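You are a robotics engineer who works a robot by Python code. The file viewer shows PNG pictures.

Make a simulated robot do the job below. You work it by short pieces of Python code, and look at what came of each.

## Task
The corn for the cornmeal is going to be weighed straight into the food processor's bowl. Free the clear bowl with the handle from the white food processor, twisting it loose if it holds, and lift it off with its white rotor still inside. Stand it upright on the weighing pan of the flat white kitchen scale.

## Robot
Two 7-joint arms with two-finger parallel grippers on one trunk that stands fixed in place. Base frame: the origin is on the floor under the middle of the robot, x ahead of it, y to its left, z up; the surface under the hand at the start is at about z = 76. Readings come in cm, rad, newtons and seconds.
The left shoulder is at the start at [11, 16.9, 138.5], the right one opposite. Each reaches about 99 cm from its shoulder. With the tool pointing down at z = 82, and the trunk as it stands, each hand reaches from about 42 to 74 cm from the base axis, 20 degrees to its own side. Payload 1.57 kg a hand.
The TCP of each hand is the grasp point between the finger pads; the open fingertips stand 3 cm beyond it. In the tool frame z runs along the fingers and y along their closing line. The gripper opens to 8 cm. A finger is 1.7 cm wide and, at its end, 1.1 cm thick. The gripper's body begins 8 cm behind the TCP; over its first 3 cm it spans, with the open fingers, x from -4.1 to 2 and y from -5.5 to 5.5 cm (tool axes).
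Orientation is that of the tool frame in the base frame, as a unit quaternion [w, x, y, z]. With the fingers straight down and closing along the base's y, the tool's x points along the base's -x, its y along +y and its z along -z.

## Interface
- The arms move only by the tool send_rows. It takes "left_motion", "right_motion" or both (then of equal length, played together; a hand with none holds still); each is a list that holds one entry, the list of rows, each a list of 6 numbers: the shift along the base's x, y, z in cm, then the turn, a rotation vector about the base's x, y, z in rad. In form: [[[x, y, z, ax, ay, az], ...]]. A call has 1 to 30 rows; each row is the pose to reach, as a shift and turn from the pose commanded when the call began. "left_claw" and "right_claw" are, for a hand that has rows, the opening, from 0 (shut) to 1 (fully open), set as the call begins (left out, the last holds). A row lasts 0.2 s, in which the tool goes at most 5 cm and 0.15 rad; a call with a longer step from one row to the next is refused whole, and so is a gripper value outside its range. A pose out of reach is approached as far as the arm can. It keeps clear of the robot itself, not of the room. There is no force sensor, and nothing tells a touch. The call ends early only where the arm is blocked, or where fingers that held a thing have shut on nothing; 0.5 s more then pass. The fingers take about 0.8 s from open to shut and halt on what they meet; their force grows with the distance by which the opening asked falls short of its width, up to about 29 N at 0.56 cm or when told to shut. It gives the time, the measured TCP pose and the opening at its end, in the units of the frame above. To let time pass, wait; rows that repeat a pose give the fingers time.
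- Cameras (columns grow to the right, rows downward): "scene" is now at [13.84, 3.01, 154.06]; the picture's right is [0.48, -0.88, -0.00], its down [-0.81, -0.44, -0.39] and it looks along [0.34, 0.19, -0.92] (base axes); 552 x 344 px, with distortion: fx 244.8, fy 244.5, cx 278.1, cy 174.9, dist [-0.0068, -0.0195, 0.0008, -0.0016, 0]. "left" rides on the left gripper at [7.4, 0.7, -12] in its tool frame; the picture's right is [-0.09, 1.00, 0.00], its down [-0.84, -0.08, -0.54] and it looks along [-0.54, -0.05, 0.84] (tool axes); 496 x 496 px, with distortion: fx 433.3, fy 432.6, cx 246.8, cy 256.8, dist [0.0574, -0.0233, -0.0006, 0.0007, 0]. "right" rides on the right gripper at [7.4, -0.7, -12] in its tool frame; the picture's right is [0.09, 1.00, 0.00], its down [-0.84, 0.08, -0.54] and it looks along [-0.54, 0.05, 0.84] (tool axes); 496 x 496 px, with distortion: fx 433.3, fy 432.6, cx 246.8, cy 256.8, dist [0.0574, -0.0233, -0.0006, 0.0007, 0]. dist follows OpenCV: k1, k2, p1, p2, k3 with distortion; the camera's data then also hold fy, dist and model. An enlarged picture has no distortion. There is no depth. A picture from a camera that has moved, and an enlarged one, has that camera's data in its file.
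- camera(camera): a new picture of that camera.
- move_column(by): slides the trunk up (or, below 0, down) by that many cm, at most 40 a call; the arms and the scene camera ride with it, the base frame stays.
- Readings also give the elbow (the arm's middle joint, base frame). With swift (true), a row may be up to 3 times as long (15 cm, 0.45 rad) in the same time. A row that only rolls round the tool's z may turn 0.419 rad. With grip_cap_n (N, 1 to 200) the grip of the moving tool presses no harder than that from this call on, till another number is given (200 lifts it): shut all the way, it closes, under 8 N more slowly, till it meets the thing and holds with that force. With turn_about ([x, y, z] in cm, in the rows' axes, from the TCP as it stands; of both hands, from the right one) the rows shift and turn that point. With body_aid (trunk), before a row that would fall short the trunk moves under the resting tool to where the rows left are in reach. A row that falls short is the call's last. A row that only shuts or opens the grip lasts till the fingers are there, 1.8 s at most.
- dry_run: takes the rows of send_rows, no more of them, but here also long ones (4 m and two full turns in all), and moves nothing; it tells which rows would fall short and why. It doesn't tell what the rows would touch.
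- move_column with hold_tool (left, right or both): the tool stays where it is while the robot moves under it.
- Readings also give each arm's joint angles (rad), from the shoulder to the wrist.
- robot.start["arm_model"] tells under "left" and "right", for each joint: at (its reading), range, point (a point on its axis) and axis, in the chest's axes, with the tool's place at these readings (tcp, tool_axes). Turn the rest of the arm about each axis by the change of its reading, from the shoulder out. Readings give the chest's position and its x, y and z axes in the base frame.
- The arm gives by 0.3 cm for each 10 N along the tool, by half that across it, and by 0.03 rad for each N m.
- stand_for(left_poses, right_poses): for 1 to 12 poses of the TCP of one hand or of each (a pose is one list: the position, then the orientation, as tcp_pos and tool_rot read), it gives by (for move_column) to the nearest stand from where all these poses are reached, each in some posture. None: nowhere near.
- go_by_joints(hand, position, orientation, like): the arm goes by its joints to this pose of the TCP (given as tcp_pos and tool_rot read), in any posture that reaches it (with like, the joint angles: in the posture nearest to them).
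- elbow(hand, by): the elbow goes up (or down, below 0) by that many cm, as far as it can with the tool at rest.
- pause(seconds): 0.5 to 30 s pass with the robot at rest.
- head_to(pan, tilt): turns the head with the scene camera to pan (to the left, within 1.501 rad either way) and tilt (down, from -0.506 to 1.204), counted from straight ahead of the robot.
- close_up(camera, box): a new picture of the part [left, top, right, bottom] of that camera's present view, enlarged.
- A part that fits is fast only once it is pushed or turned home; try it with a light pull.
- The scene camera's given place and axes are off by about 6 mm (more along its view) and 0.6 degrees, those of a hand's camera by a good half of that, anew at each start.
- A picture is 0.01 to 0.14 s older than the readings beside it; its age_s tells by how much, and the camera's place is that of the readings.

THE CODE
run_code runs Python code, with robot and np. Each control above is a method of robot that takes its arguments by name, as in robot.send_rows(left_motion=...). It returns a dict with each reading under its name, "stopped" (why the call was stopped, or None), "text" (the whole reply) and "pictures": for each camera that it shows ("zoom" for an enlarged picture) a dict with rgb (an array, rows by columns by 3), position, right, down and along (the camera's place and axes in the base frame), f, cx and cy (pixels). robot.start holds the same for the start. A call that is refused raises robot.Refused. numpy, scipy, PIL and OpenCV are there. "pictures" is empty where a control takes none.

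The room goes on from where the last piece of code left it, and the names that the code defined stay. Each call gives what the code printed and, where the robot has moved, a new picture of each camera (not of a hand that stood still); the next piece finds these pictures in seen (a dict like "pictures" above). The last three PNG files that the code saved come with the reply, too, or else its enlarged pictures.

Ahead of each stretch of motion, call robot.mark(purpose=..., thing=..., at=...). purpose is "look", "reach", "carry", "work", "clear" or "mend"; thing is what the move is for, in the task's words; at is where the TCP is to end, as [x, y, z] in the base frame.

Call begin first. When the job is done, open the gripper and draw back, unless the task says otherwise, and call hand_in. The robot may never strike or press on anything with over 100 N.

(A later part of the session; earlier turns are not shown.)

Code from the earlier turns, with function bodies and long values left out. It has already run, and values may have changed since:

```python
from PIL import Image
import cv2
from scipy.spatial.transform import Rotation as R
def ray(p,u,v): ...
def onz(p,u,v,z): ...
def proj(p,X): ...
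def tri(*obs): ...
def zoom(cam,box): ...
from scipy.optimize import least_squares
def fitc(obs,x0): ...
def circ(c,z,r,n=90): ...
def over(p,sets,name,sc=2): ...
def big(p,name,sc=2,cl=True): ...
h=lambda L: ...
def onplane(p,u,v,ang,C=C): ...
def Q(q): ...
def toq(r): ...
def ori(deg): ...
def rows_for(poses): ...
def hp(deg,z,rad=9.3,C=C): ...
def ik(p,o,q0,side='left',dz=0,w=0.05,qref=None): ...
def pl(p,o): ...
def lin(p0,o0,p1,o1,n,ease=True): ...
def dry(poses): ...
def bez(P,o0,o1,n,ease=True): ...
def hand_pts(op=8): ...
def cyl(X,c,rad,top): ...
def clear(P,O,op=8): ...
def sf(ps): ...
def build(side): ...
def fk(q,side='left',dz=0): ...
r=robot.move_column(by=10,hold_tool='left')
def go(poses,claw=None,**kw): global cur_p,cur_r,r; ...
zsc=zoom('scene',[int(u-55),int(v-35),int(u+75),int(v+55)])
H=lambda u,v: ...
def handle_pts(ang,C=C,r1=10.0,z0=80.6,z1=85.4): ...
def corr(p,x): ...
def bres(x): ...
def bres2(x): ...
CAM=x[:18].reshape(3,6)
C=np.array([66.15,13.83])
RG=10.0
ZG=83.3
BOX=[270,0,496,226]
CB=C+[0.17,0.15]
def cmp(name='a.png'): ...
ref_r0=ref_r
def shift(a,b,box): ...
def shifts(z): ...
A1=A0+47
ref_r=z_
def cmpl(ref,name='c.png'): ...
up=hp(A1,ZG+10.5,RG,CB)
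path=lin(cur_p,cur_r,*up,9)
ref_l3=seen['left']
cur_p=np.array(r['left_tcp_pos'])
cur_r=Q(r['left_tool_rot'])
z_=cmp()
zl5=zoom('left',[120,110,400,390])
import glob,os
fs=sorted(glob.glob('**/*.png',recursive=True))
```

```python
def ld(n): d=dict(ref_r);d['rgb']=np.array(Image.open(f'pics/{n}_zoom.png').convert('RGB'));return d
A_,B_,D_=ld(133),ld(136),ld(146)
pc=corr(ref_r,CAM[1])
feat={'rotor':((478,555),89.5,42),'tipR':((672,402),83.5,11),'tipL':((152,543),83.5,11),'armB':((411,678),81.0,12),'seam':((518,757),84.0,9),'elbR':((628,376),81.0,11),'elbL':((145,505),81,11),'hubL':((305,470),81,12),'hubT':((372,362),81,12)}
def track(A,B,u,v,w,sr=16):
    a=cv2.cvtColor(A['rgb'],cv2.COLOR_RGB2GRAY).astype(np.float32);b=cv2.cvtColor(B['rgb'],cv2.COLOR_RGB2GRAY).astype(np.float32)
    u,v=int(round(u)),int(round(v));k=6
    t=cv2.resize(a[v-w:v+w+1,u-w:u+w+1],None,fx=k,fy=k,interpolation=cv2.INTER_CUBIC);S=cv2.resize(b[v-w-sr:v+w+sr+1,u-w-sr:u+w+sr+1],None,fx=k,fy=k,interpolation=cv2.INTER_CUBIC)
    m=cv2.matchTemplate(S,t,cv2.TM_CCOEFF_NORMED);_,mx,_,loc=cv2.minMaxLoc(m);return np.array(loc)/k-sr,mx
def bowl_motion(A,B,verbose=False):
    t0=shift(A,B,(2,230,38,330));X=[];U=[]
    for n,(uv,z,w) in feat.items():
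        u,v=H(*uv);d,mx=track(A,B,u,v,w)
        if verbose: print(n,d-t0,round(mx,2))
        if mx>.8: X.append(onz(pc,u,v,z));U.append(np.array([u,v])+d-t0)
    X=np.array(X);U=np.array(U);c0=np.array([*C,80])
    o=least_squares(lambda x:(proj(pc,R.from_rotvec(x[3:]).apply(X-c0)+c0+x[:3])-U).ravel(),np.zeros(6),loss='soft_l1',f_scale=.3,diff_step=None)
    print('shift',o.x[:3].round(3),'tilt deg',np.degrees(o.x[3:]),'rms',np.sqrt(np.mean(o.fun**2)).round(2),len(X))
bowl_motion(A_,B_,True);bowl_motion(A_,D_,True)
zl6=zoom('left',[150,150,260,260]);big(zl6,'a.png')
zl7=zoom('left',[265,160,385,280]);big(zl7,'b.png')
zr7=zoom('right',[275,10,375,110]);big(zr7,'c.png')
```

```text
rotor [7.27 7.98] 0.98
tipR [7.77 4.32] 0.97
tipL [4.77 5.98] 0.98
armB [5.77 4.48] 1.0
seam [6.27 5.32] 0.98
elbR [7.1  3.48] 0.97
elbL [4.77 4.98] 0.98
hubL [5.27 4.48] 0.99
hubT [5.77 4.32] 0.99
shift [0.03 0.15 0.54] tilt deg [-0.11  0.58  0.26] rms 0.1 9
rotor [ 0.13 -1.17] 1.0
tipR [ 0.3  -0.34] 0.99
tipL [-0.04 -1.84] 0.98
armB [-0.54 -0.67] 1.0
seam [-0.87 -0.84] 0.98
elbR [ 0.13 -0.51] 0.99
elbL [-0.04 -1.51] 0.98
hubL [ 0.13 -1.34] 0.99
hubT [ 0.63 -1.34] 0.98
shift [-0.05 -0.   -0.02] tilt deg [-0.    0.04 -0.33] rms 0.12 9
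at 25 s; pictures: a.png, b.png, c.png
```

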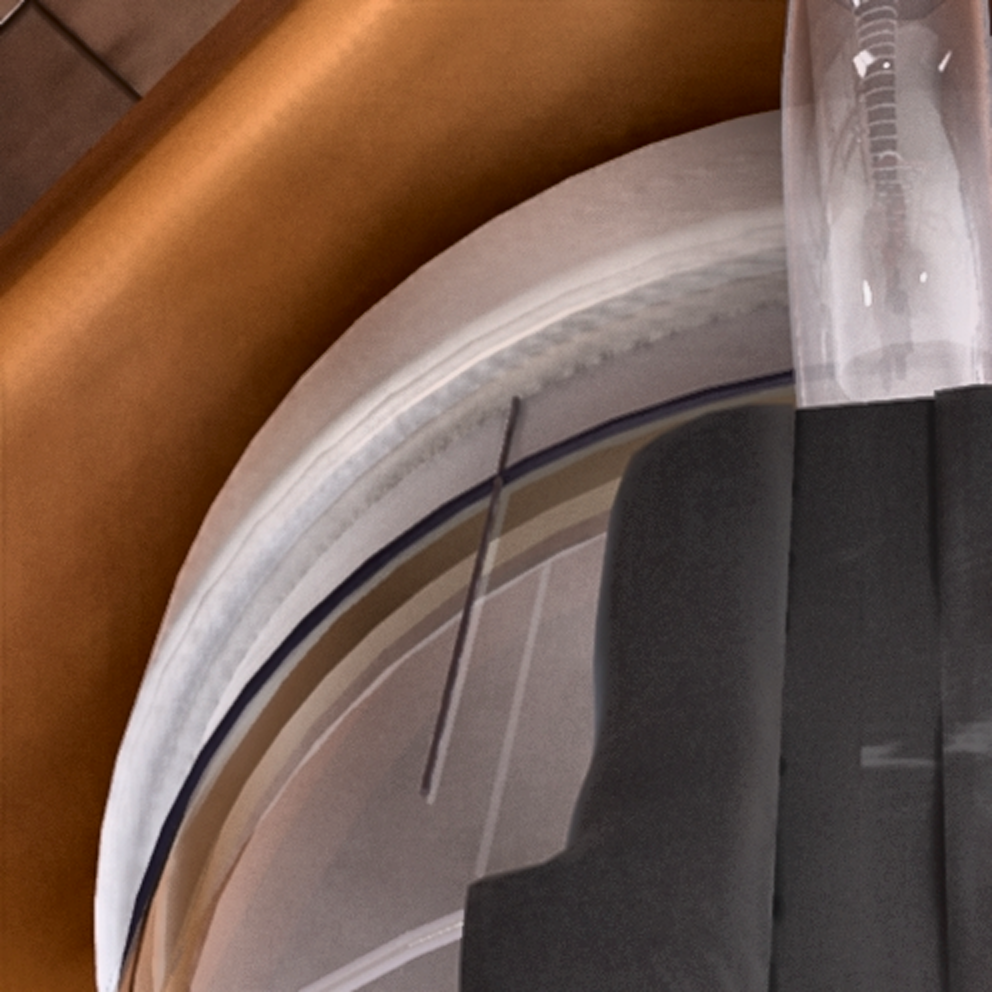

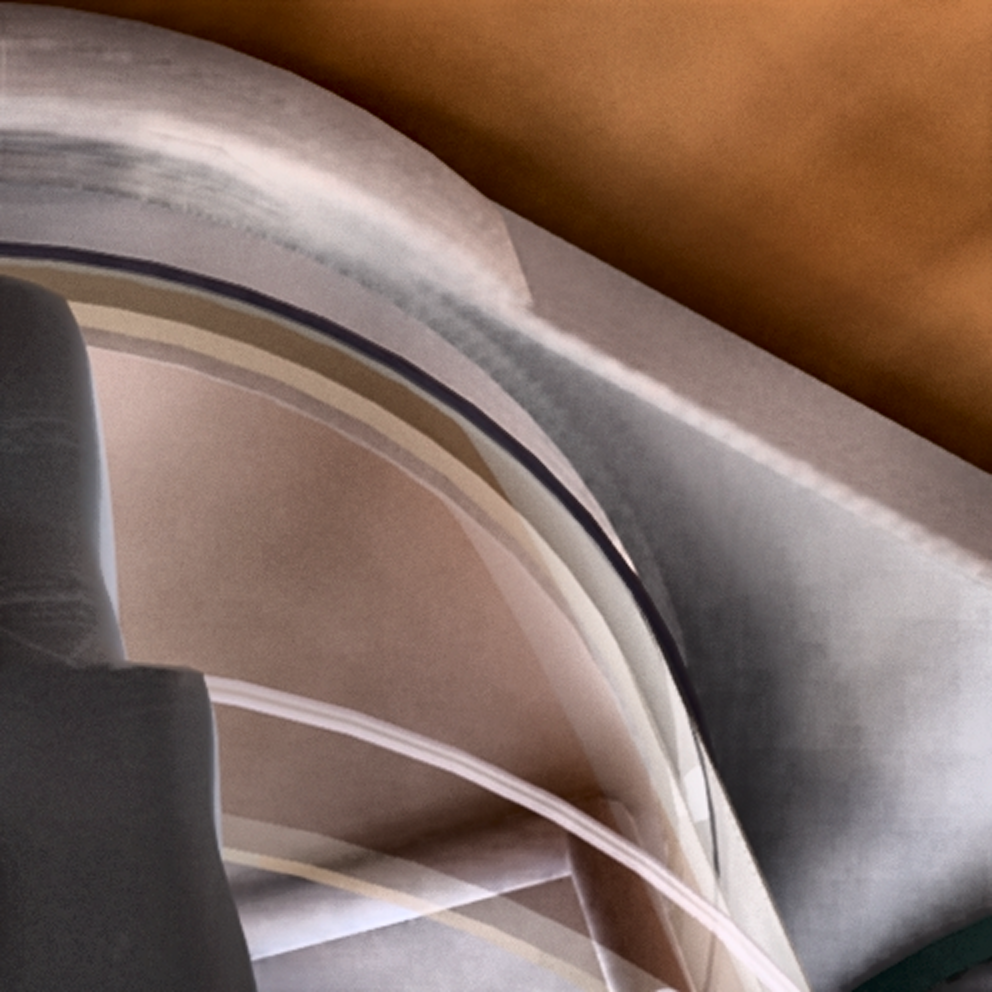

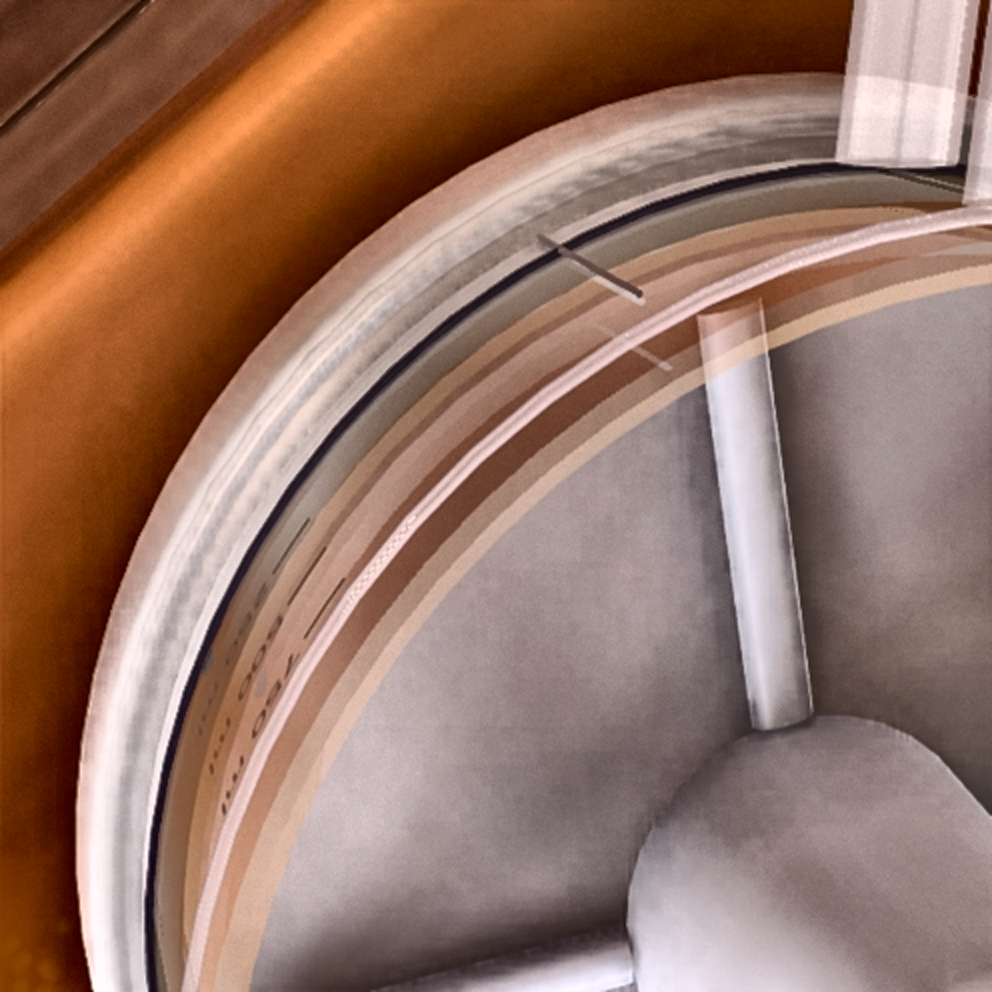

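```python
RG=9.9
g=hp(A1,ZG,RG,CB)
path=lin(cur_p,cur_r,*g,9)
robot.mark(purpose='mend',thing='clear bowl with the handle',at=[float(x) for x in g[0]])
go(path,claw=0.45)
L3=robot.camera(camera='left')['pictures']['left']
pc=corr(L3,CAM[0]);tp=np.array(r['left_tcp_pos']);to=Q(r['left_tool_rot'])
over(pc,[handle_pts(A1-0.4,C,10.3,80.8,85.8),tp+to.apply([[x_,0,z] for x_ in (-.85,.85) for z in np.linspace(-4,3,15)])],'a.png')
```

```text
stopped None t 27.2 pos [56.48, 12.96, 83.42] err [-0.02  0.22  0.12] rot err [-0.11 -0.12  0.02] open 3.59 q [0.536, 0.129, -0.485, 0.276, -0.874, -0.557, -0.024] chest [0.48, -0.02, 139.79]
at 27 s; pictures: scene, left, a.png
```

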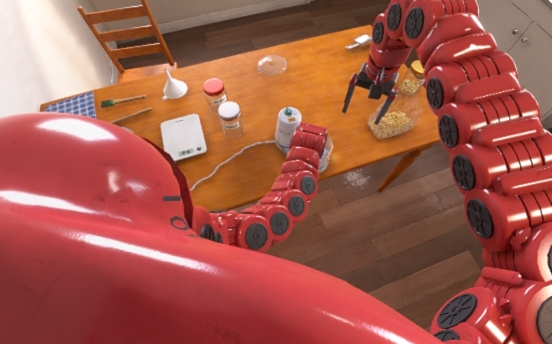

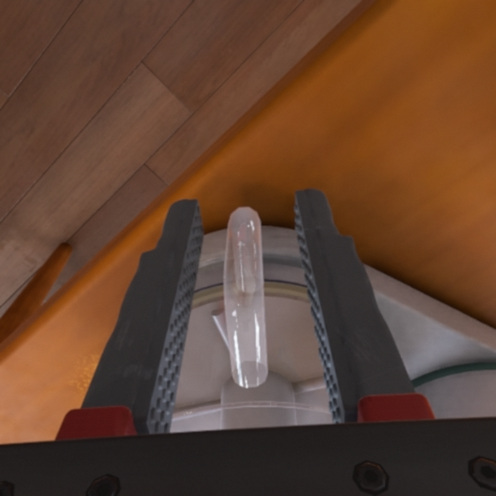

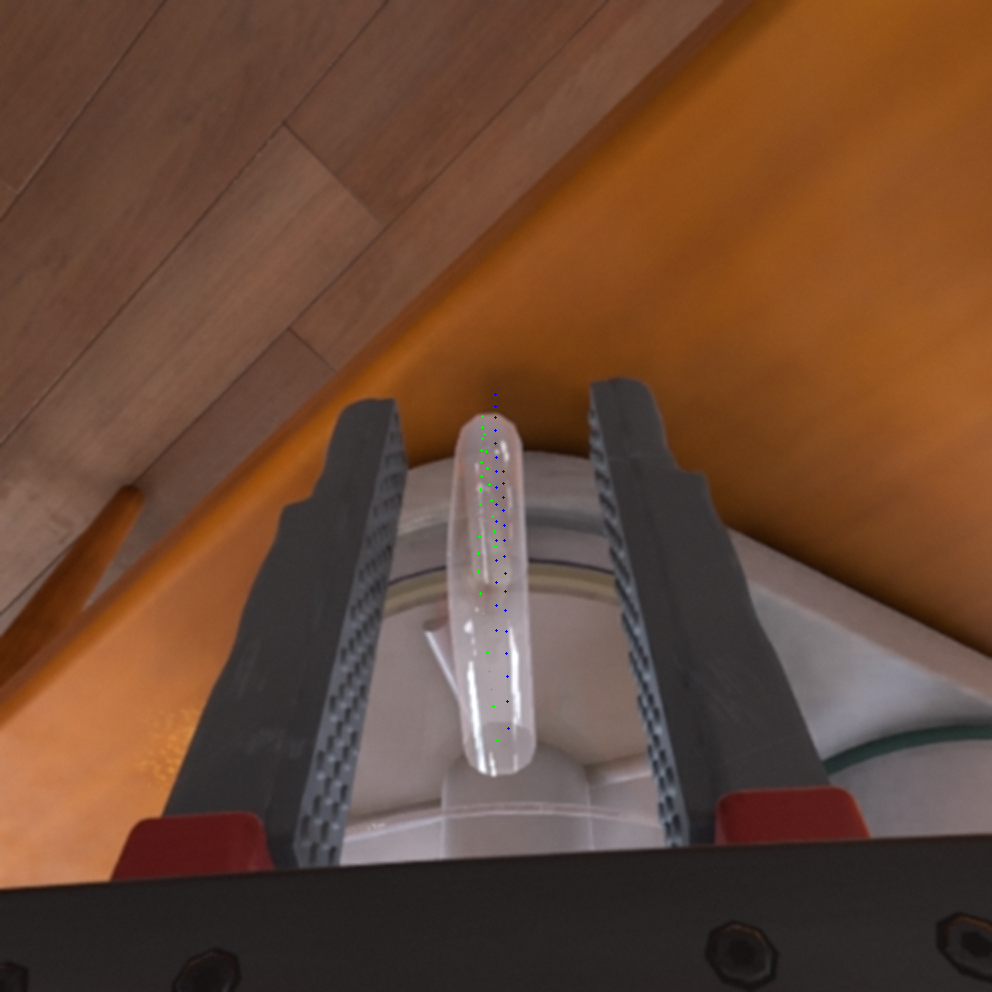

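```python
CB=CB+[-0.2,-0.22]
g=hp(A1,ZG,RG,CB)
robot.mark(purpose='mend',thing='clear bowl with the handle',at=[float(x) for x in g[0]])
go([g]*3,claw=0.0)
ref_l4=robot.camera(camera='left')['pictures']['left']
ref_r=zoom('right',BOX)
def lev(pose,deg):  # pitch the bowl's far side up by deg
    p,o=pose;return p,R.from_rotvec(-np.radians(deg)*o.apply([0,1,0]))*o
path=[lev(hp(A1,ZG+z,RG,CB),t) for z,t in ((.1,.2),(.35,.4),(.65,.45),(.95,.45),(1.25,.45),(1.5,.45))]
robot.mark(purpose='carry',thing='clear bowl with the handle',at=[float(x) for x in path[-1][0]])
go(path)
z_=cmp();shifts(z_);cmpl(ref_l4)
```

```text
stopped None t 27.8 pos [56.19, 12.75, 83.28] err [-0.11  0.23 -0.02] rot err [-0.11 -0.12  0.02] open 1.15 q [0.529, 0.126, -0.487, 0.279, -0.88, -0.557, -0.026] chest [0.49, -0.02, 139.79]
stopped None t 29.8 pos [56.1, 12.53, 84.74] err [-0.2   0.01 -0.06] rot err [-0.14 -0.13  0.25] open 1.15 q [0.492, 0.12, -0.497, 0.304, -0.913, -0.572, -0.063] chest [0.52, -0.01, 139.78]
{'table': array([ 4.8 , -2.75]), 'rotor': array([17.56,  8.29]), 'text': array([-3.11,  0.67]), 'pulse': array([ 3.48, -1.51]), 'baseL': array([ 4.4 , -4.73]), 'baseT': array([ 2.65, -5.08])}
at 30 s; pictures: scene, left, a.png, b.png, c.png
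```

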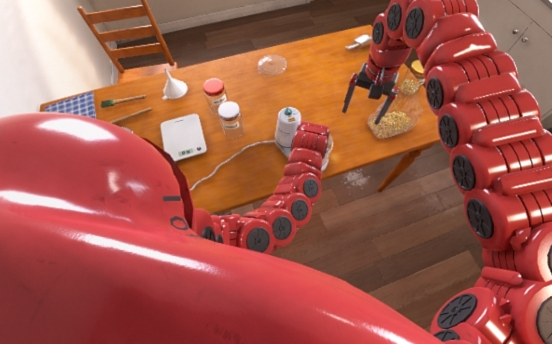

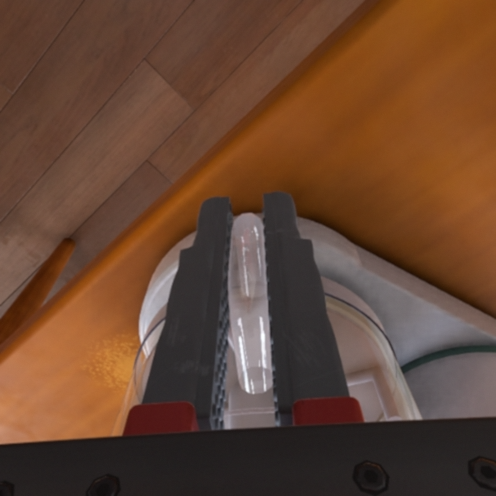

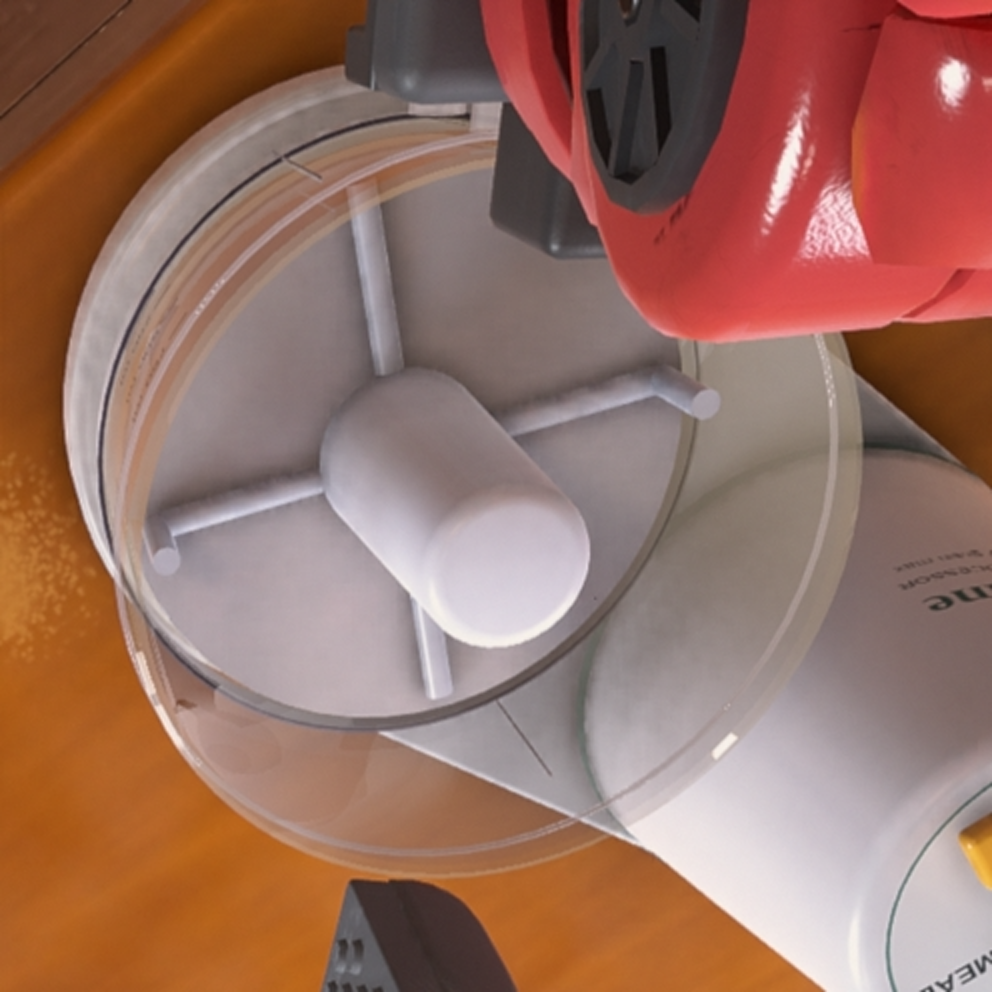

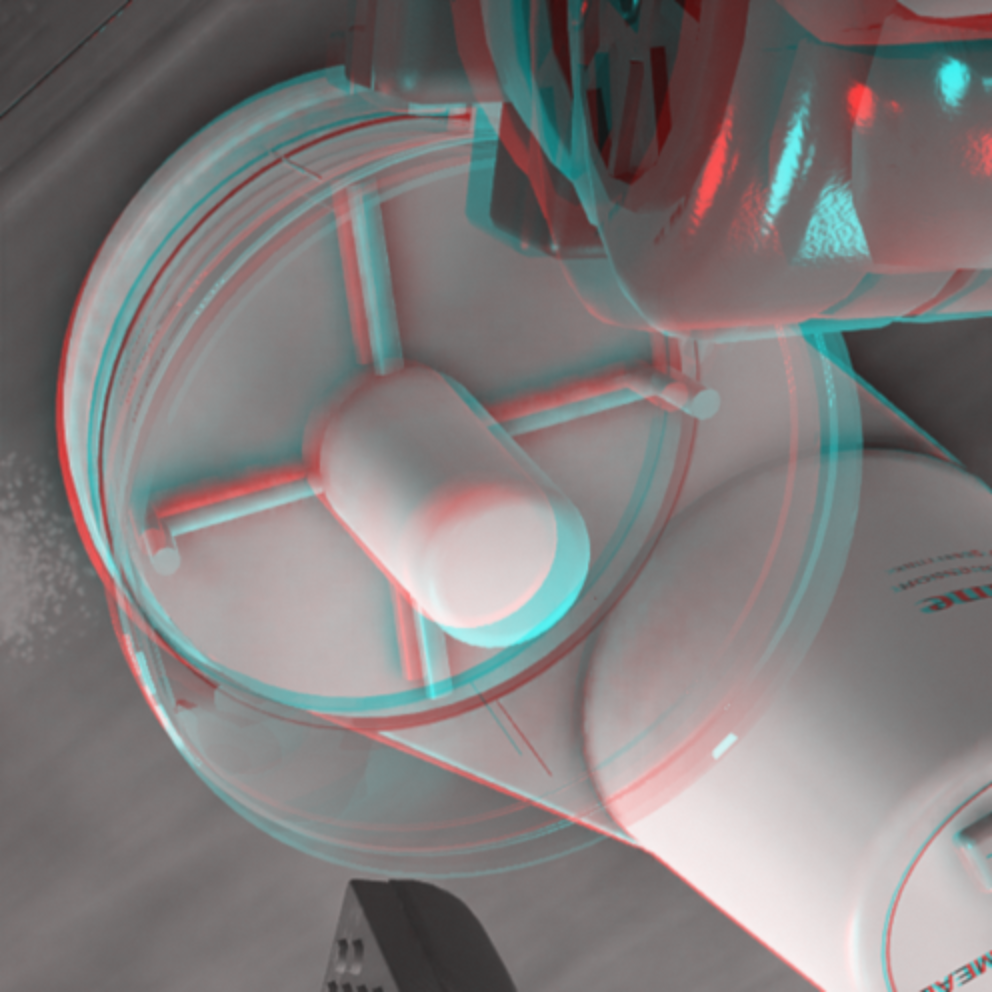

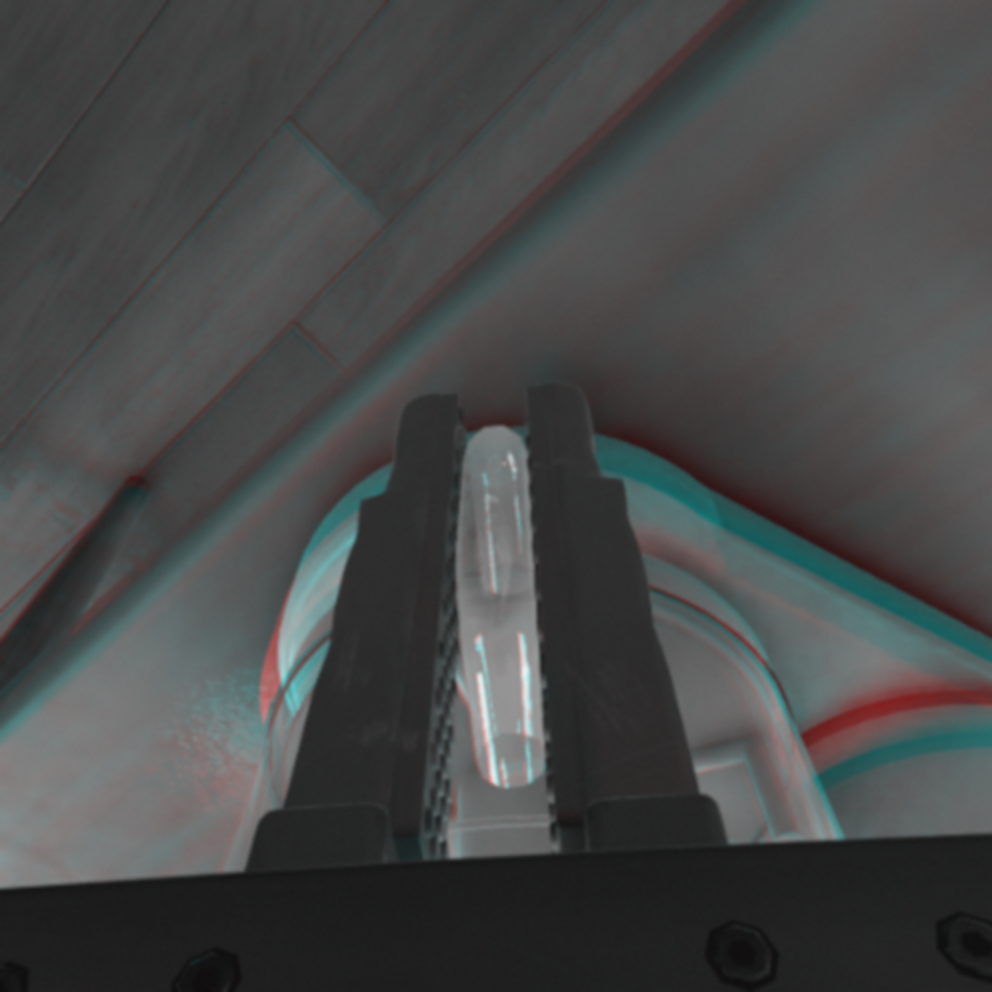

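```python
ref_r=z_;ref_l5=seen['left']
up=lev(hp(A1,ZG+5.5,RG,CB),.45)
path=lin(cur_p,cur_r,*up,8)
robot.mark(purpose='carry',thing='clear bowl with the handle',at=[float(x) for x in up[0]])
go(path)
z_=cmp();cmpl(ref_l5)
```

```text
stopped None t 31.9 pos [56.1, 12.67, 88.77] err [-0.2   0.15 -0.03] rot err [-0.14 -0.02  0.02] open 1.15 q [0.415, 0.129, -0.515, 0.347, -0.974, -0.616, -0.124] chest [0.51, -0.02, 139.78]
at 32 s; pictures: scene, left, a.png, b.png, c.png
```

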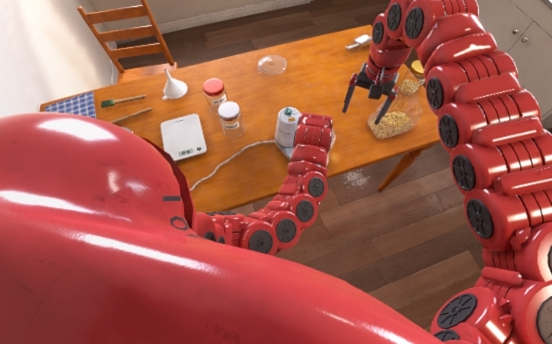

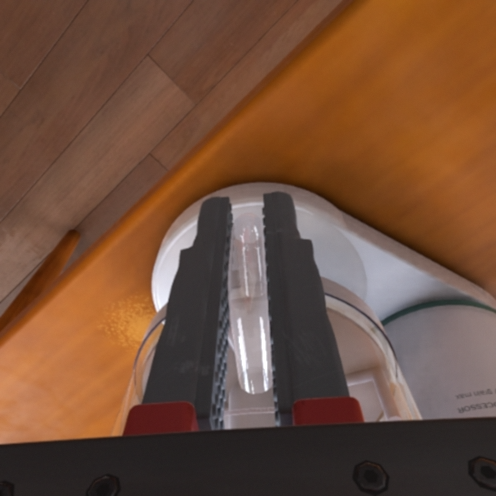

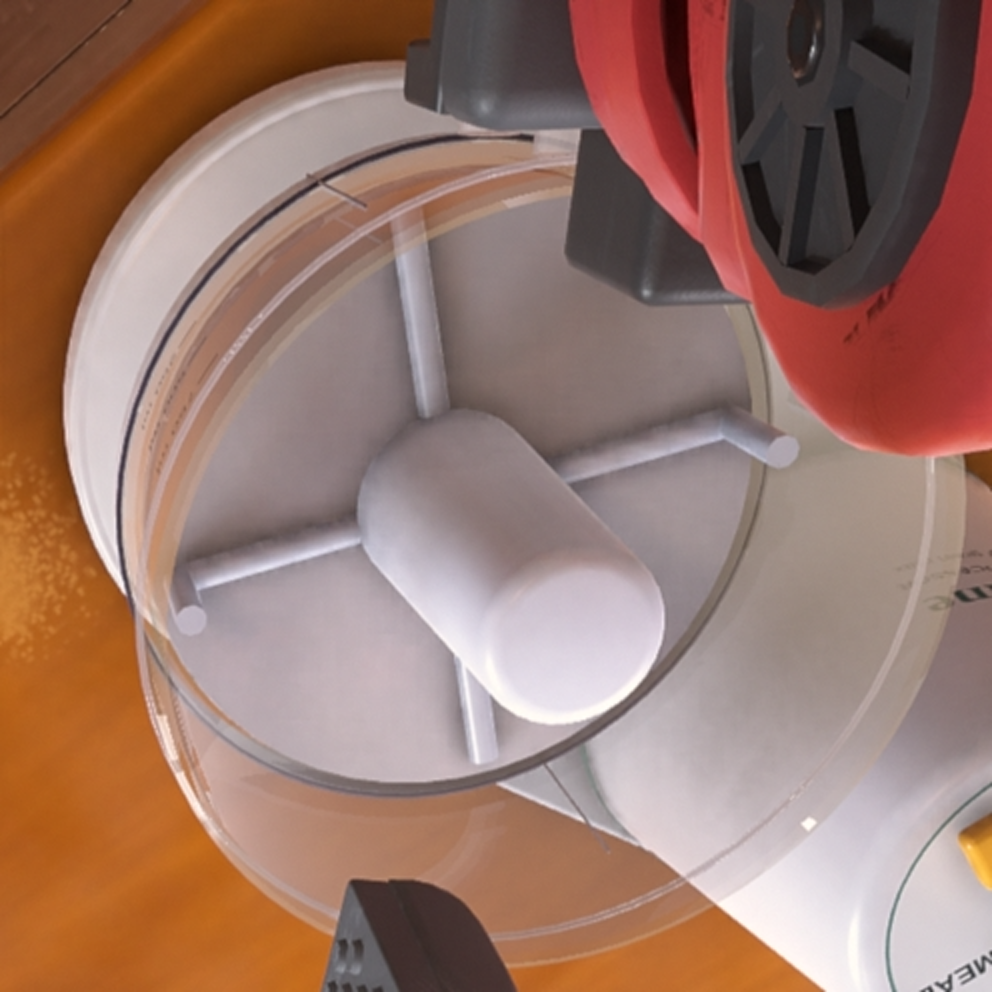

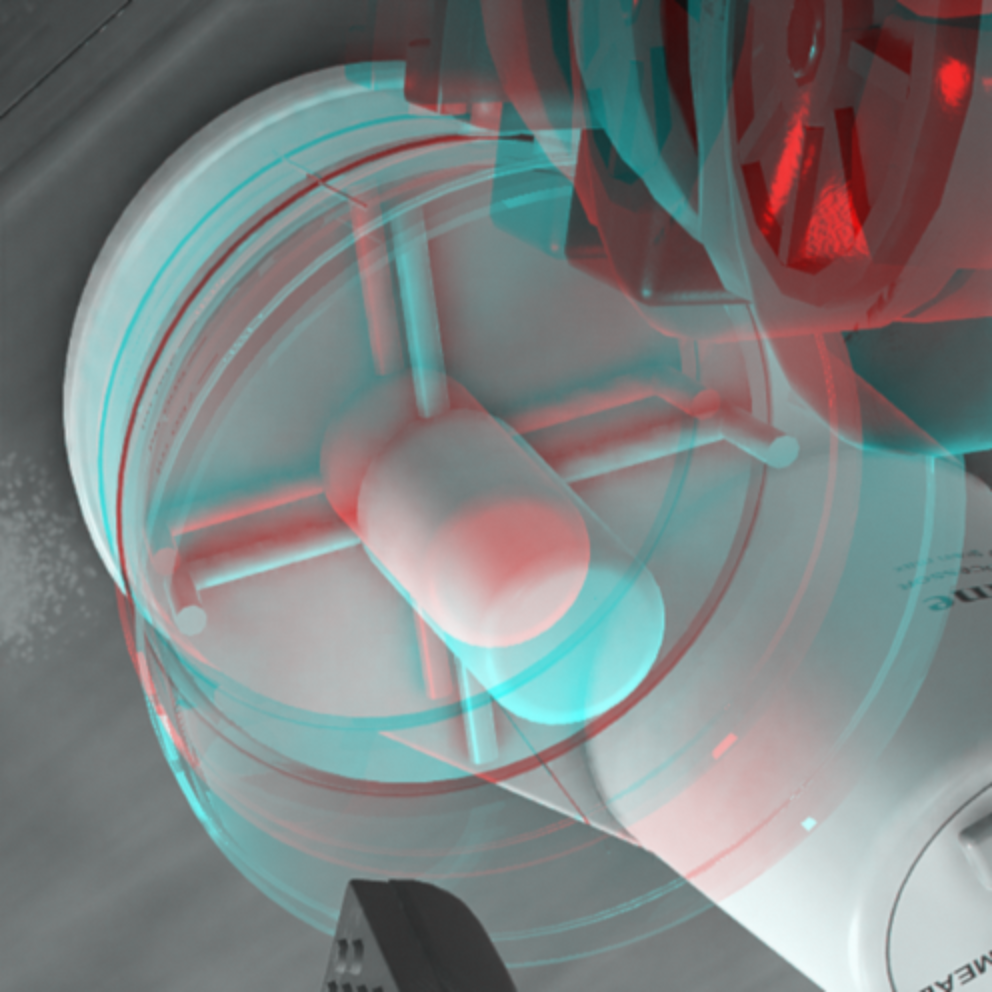

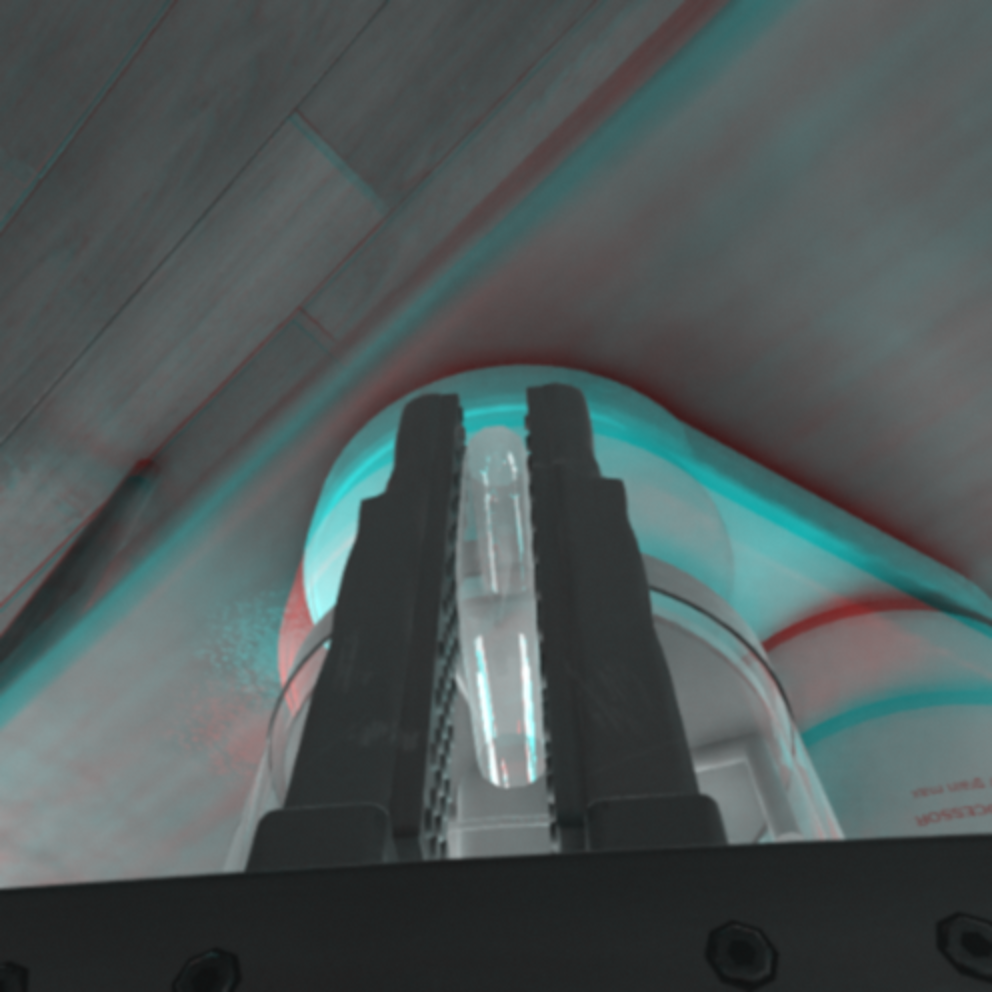

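```python
from scipy.interpolate import PchipInterpolator
W=np.array([[*CB,88.8,A1],[*CB,92.3,A1],[CB[0]-2.5,CB[1],94,A1],[58.5,16.5,94,A1],[55.3,24.5,94,A1+1],[53,36,94.3,191],[51.2,49,95,196],[51.8,61,95.3,201],[53.4,69.1,95,205]])
sL=np.r_[0,np.cumsum(np.linalg.norm(np.diff(W[:,:3],axis=0),axis=1))];sp=PchipInterpolator(sL,W)
t=np.arange(1,31)/30;t=t*t*(3-2*t)
WP=sp(t*sL[-1])
path=[lev(hp(w[3],w[2],RG,w[:2]),.45) for w in WP]
print(sL[-1],np.linalg.norm(np.diff(WP[:,:3],axis=0),axis=1).max())
print('tower gap',(np.linalg.norm(WP[:,:2]-[70.6,25.8],axis=1)-6.9-4.8).round(1))
print('jar gap',(np.linalg.norm(WP[:,:2]-[66.3,50.8],axis=1)-6.9-4.8).min())
print(dry(path))
for az in (205,215,225):
    print(az,[sf([lev(hp(az,z,RG,(53.4,69.1)),.45)]) for z in (95,90,85,81.5)])
zl8=zoom('left',[300,250,420,370]);big(zl8,'a.png')
```

```text
66.1015279254617 3.3109002079472103
tower gap [ 1.1  1.1  1.1  1.1  1.5  2.4  3.   3.5  3.5  3.4  3.5  4.2  5.3  6.9  8.9 11.2 13.7 16.2 18.6 21.  23.3 25.4 27.5 29.4 31.  32.3 33.4 34.2 34.7 34.9]
jar gap 3.4075800479714777
every row is in reach
205 [-10.0, -20.0, -20.0, -30.0]
215 [-10.0, -20.0, -20.0, -30.0]
225 [-10.0, -20.0, -20.0, -30.0]
at 32 s; pictures: scene, a.png
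```

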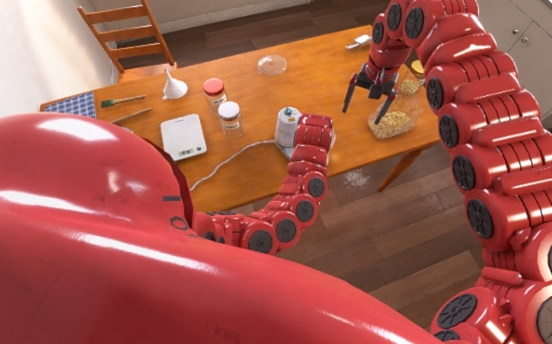

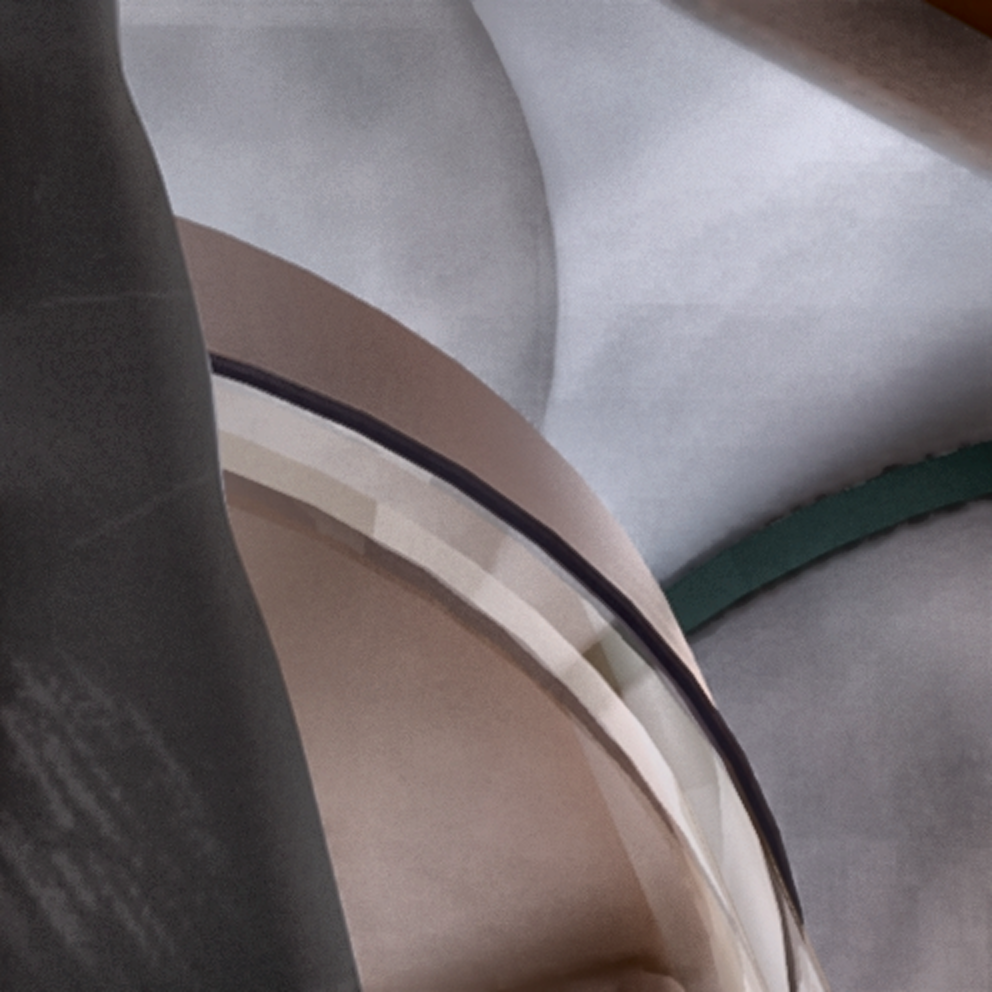

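```python
pc=corr(zl8,CAM[0]);tp=np.array(r['left_tcp_pos']);to=Q(r['left_tool_rot'])
cb=(tp+to.apply([-10.05,0,0]))[:2]
def zcyl(p,u,v,c,rad):
    o,d=ray(p,u,v);a=d[:2]@d[:2];b=2*d[:2]@(o[:2]-c);cc=(o[:2]-c)@(o[:2]-c)-rad**2;return (o+d*(-b-np.sqrt(b*b-4*a*cc))/2/a)[2]
print('dark',[round(zcyl(pc,*H(*uv),cb,6.66)-tp[2],2) for uv in ((212,360),(400,440),(560,553),(700,698))])
print('bottom',[round(zcyl(pc,*H(*uv),cb,6.6)-tp[2],2) for uv in ((178,215),(380,310),(540,430),(640,555))])
W[-3:,3]=[198,204,210];sp=PchipInterpolator(sL,W);WP=sp(t*sL[-1])
path=[lev(hp(w[3],w[2],RG,w[:2]),.45) for w in WP]
d_=dry(path);print(d_)
ref_l6=seen['left']
if 'every row' in d_:
    robot.mark(purpose='carry',thing='clear bowl with the handle',at=[float(x) for x in path[-1][0]])
    go(path);cmpl(ref_l6);print(r['left_elbow'])
    big(zoom('right',BOX),'a.png',cl=False)
```

```text
dark [np.float64(-2.89), np.float64(-2.87), np.float64(-2.75), np.float64(-2.68)]
bottom [np.float64(-4.32), np.float64(-4.28), np.float64(-4.25), np.float64(-4.06)]
every row is in reach
stopped None t 38.5 pos [44.76, 64.41, 94.91] err [-0.07  0.26 -0.09] rot err [-0.36 -0.    0.13] open 1.15 q [1.415, 0.415, -0.307, 0.082, -0.18, -0.539, -0.311] chest [0.36, 0.3, 139.92]
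[31.41, 49.98, 123.85]
at 38 s; pictures: scene, left, c.png, a.png
```

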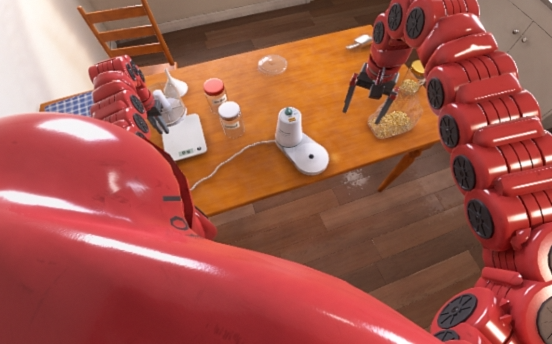

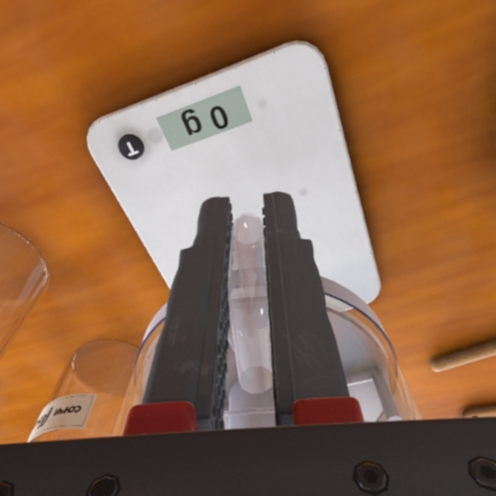

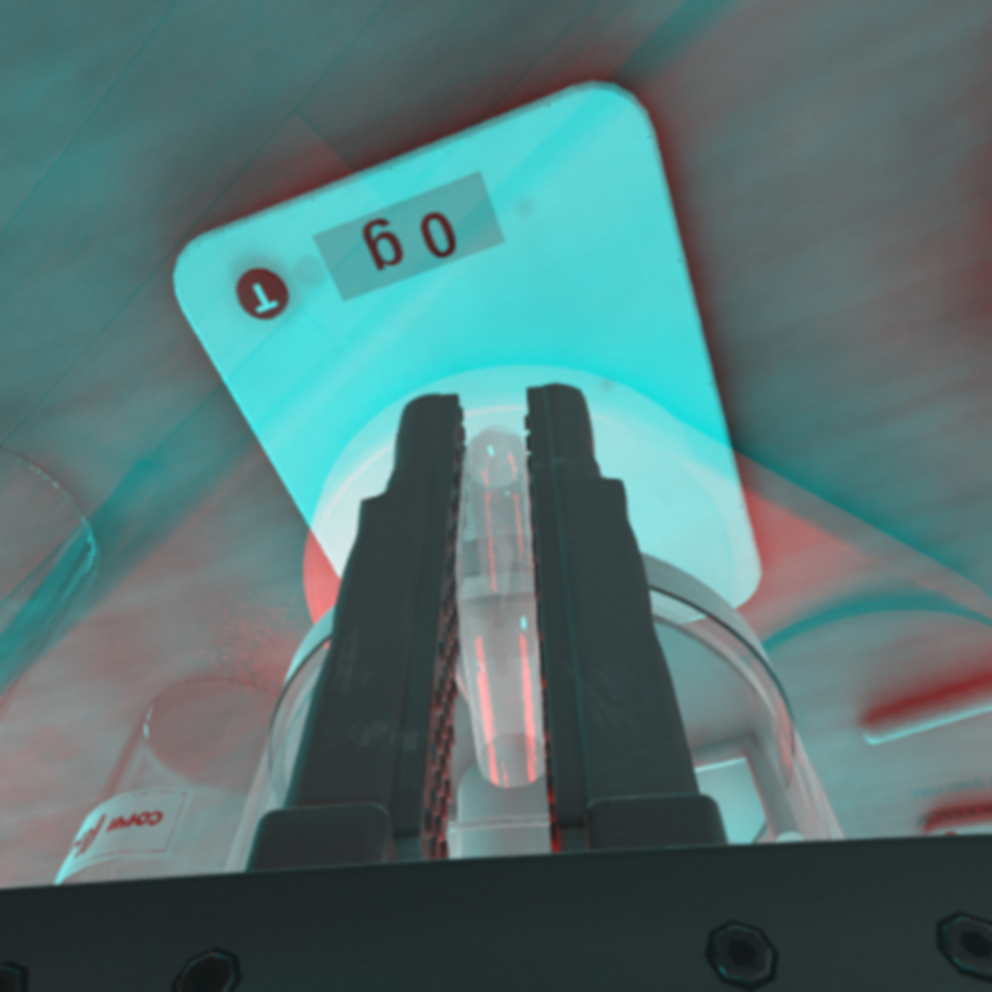

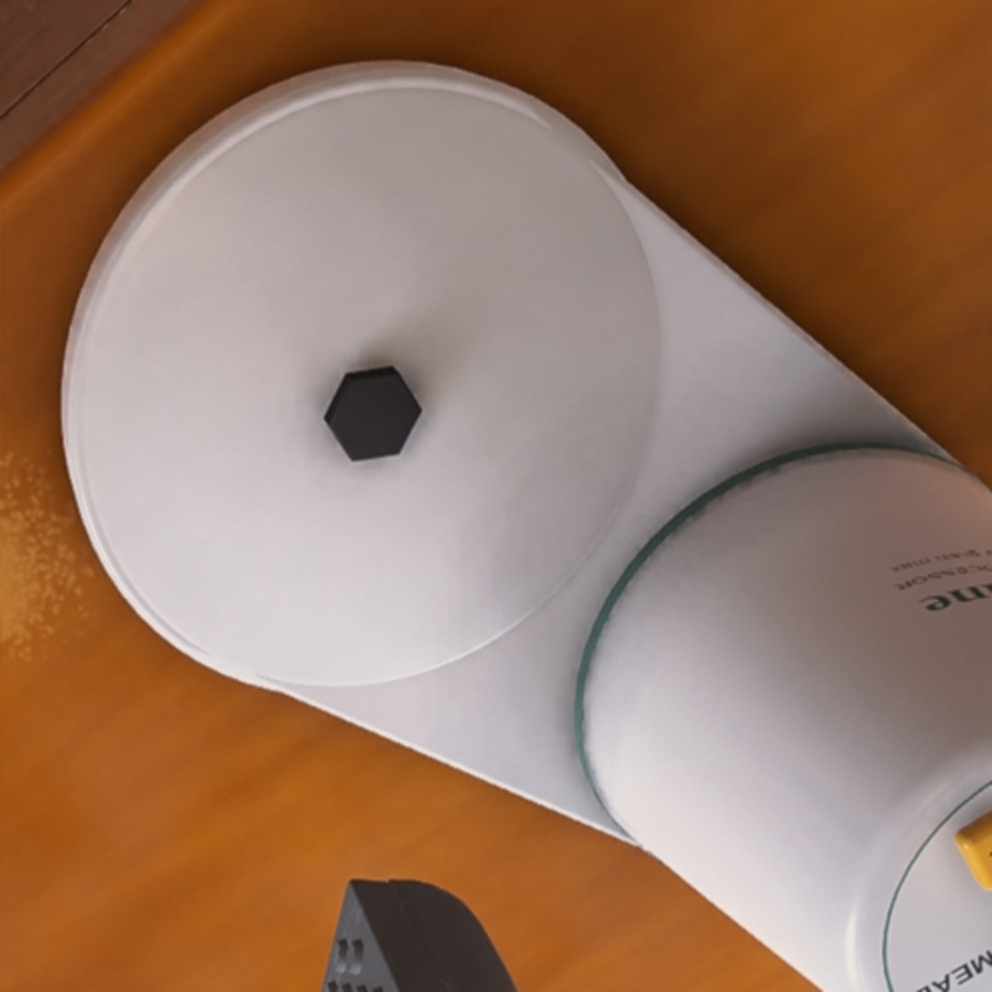

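```python
L4=seen['left'];pc=corr(L4,CAM[0]);sc_=corr(zsc,CAM[2])
for n,a_,b_ in (('T',(263,294),(578,384)),('dTL',(505,241),(421,411)),('dTR',(343,302),(529,381)),('dBL',(481,171),(427,447)),('dBR',(312,235),(536,415)),('spot',(607,385),(371,331))):
    print(n,*tri((pc,*H(*a_)),(sc_,*H(*b_))))
e1=np.array([1,1])/2**.5;e2=np.array([1,-1])/2**.5
for z in (77.5,78,78.5):
    print(z)
    for n,uvs in dict(right=[(190,320),(330,560)],left=[(660,150),(758,555)],near=[(230,223),(550,96)],far=[(700,622),(735,609)],disp=[(505,241),(343,302)]).items():
        print('  ',n,[(np.array([onz(pc,*H(*uv),z)[:2]@e for e in (e1,e2)])) for uv in uvs])
tp=np.array(r['left_tcp_pos']);to=Q(r['left_tool_rot']);cb=(tp+to.apply([-10.05,0,4.2]));print('bowl',cb,cb[:2]@e1,cb[:2]@e2)
print(dry([(cur_p+[0,0,-k],cur_r) for k in (1,2,3,4,5,6)]))
```

```text
T [50.03 58.06 77.83] [0.08, 0.08]
dTL [44.86 64.83 77.85] [0.08, 0.08]
dTR [49.08 60.64 77.8 ] [0.04, 0.04]
dBL [43.18 63.21 77.78] [0.04, 0.04]
dBR [47.36 58.96 77.9 ] [0.06, 0.06]
spot [47.92 70.39 77.99] [0.06, 0.06]
77.5
   right [array([76.4 , -2.75]), array([87.56, -2.74])]
   left [array([ 76.65, -19.72]), array([ 93.44, -19.66])]
   near [array([73.94, -5.76]), array([ 73.98, -16.92])]
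   far [array([ 96.18, -16.59]), array([ 95.97, -18.18])]
   disp [array([ 77.6 , -14.15]), array([77.64, -8.11])]
78
   right [array([76.29, -2.98]), array([87.26, -2.98])]
   left [array([ 76.54, -19.67]), array([ 93.04, -19.61])]
   near [array([73.88, -5.95]), array([ 73.91, -16.92])]
   far [array([ 95.74, -16.59]), array([ 95.53, -18.15])]
   disp [array([ 77.47, -14.2 ]), array([77.51, -8.26])]
78.5
   right [array([76.18, -3.22]), array([86.96, -3.21])]
   left [array([ 76.42, -19.62]), array([ 92.64, -19.56])]
   near [array([73.81, -6.13]), array([ 73.84, -16.92])]
   far [array([ 95.29, -16.59]), array([ 95.09, -18.13])]
   disp [array([ 77.34, -14.24]), array([77.37, -8.4 ])]
bowl [53.48 69.44 90.76] 86.92158221525948 -11.288320191021311
every row is in reach
at 38 s; pictures: scene
```

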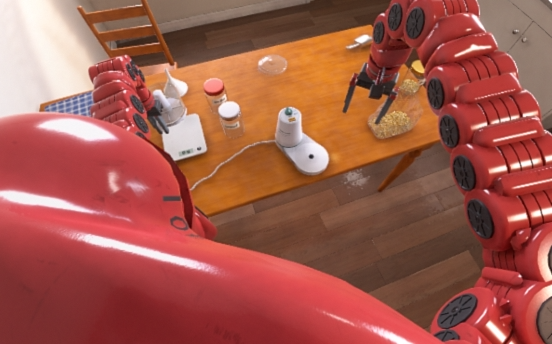

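```python
robot.mark(purpose='carry',thing='clear bowl with the handle',at=[44.5,64.0,82.1])
r=robot.move_column(by=-10);print(r['text'])
cur_p=cur_p+[0,0,-10]
L5=robot.camera(camera='left')['pictures']['left'];big(L5,'a.png',cl=False)
big(zoom('scene',[125,85,235,170]),'b.png',cl=False)
```

```text
clock: 40.6
left_tcp_pos: [44.79, 64.38, 85.06]
left_tool_rot: [0.003, -0.26, 0.966, -0.002]
left_opening: 1.15
left_joint angles: [1.401, 0.417, -0.298, 0.077, -0.169, -0.534, -0.311]
left_elbow: [31.21, 49.78, 114.06]
right_tcp_pos: [64.4, 2.51, 104.36]
right_tool_rot: [-0.002, 0.0, 1.0, -0.001]
right_opening: 8.01
right_joint angles: [0.415, 0.625, -0.503, 0.009, 0.26, -0.588, 0.62]
right_elbow: [47.94, -9.04, 131.05]
trunk travel left (down, up): [-69.7, 19.3]
chest position: [0.3, 0.23, 130.05]
chest axes: [[1.0, 0.0, -0.003], [0.0, 1.0, -0.0017], [0.003, 0.0017, 1.0]]
head pan, tilt: [0.452, 1.1]
at 41 s; pictures: scene, right, left, a.png, b.png
```

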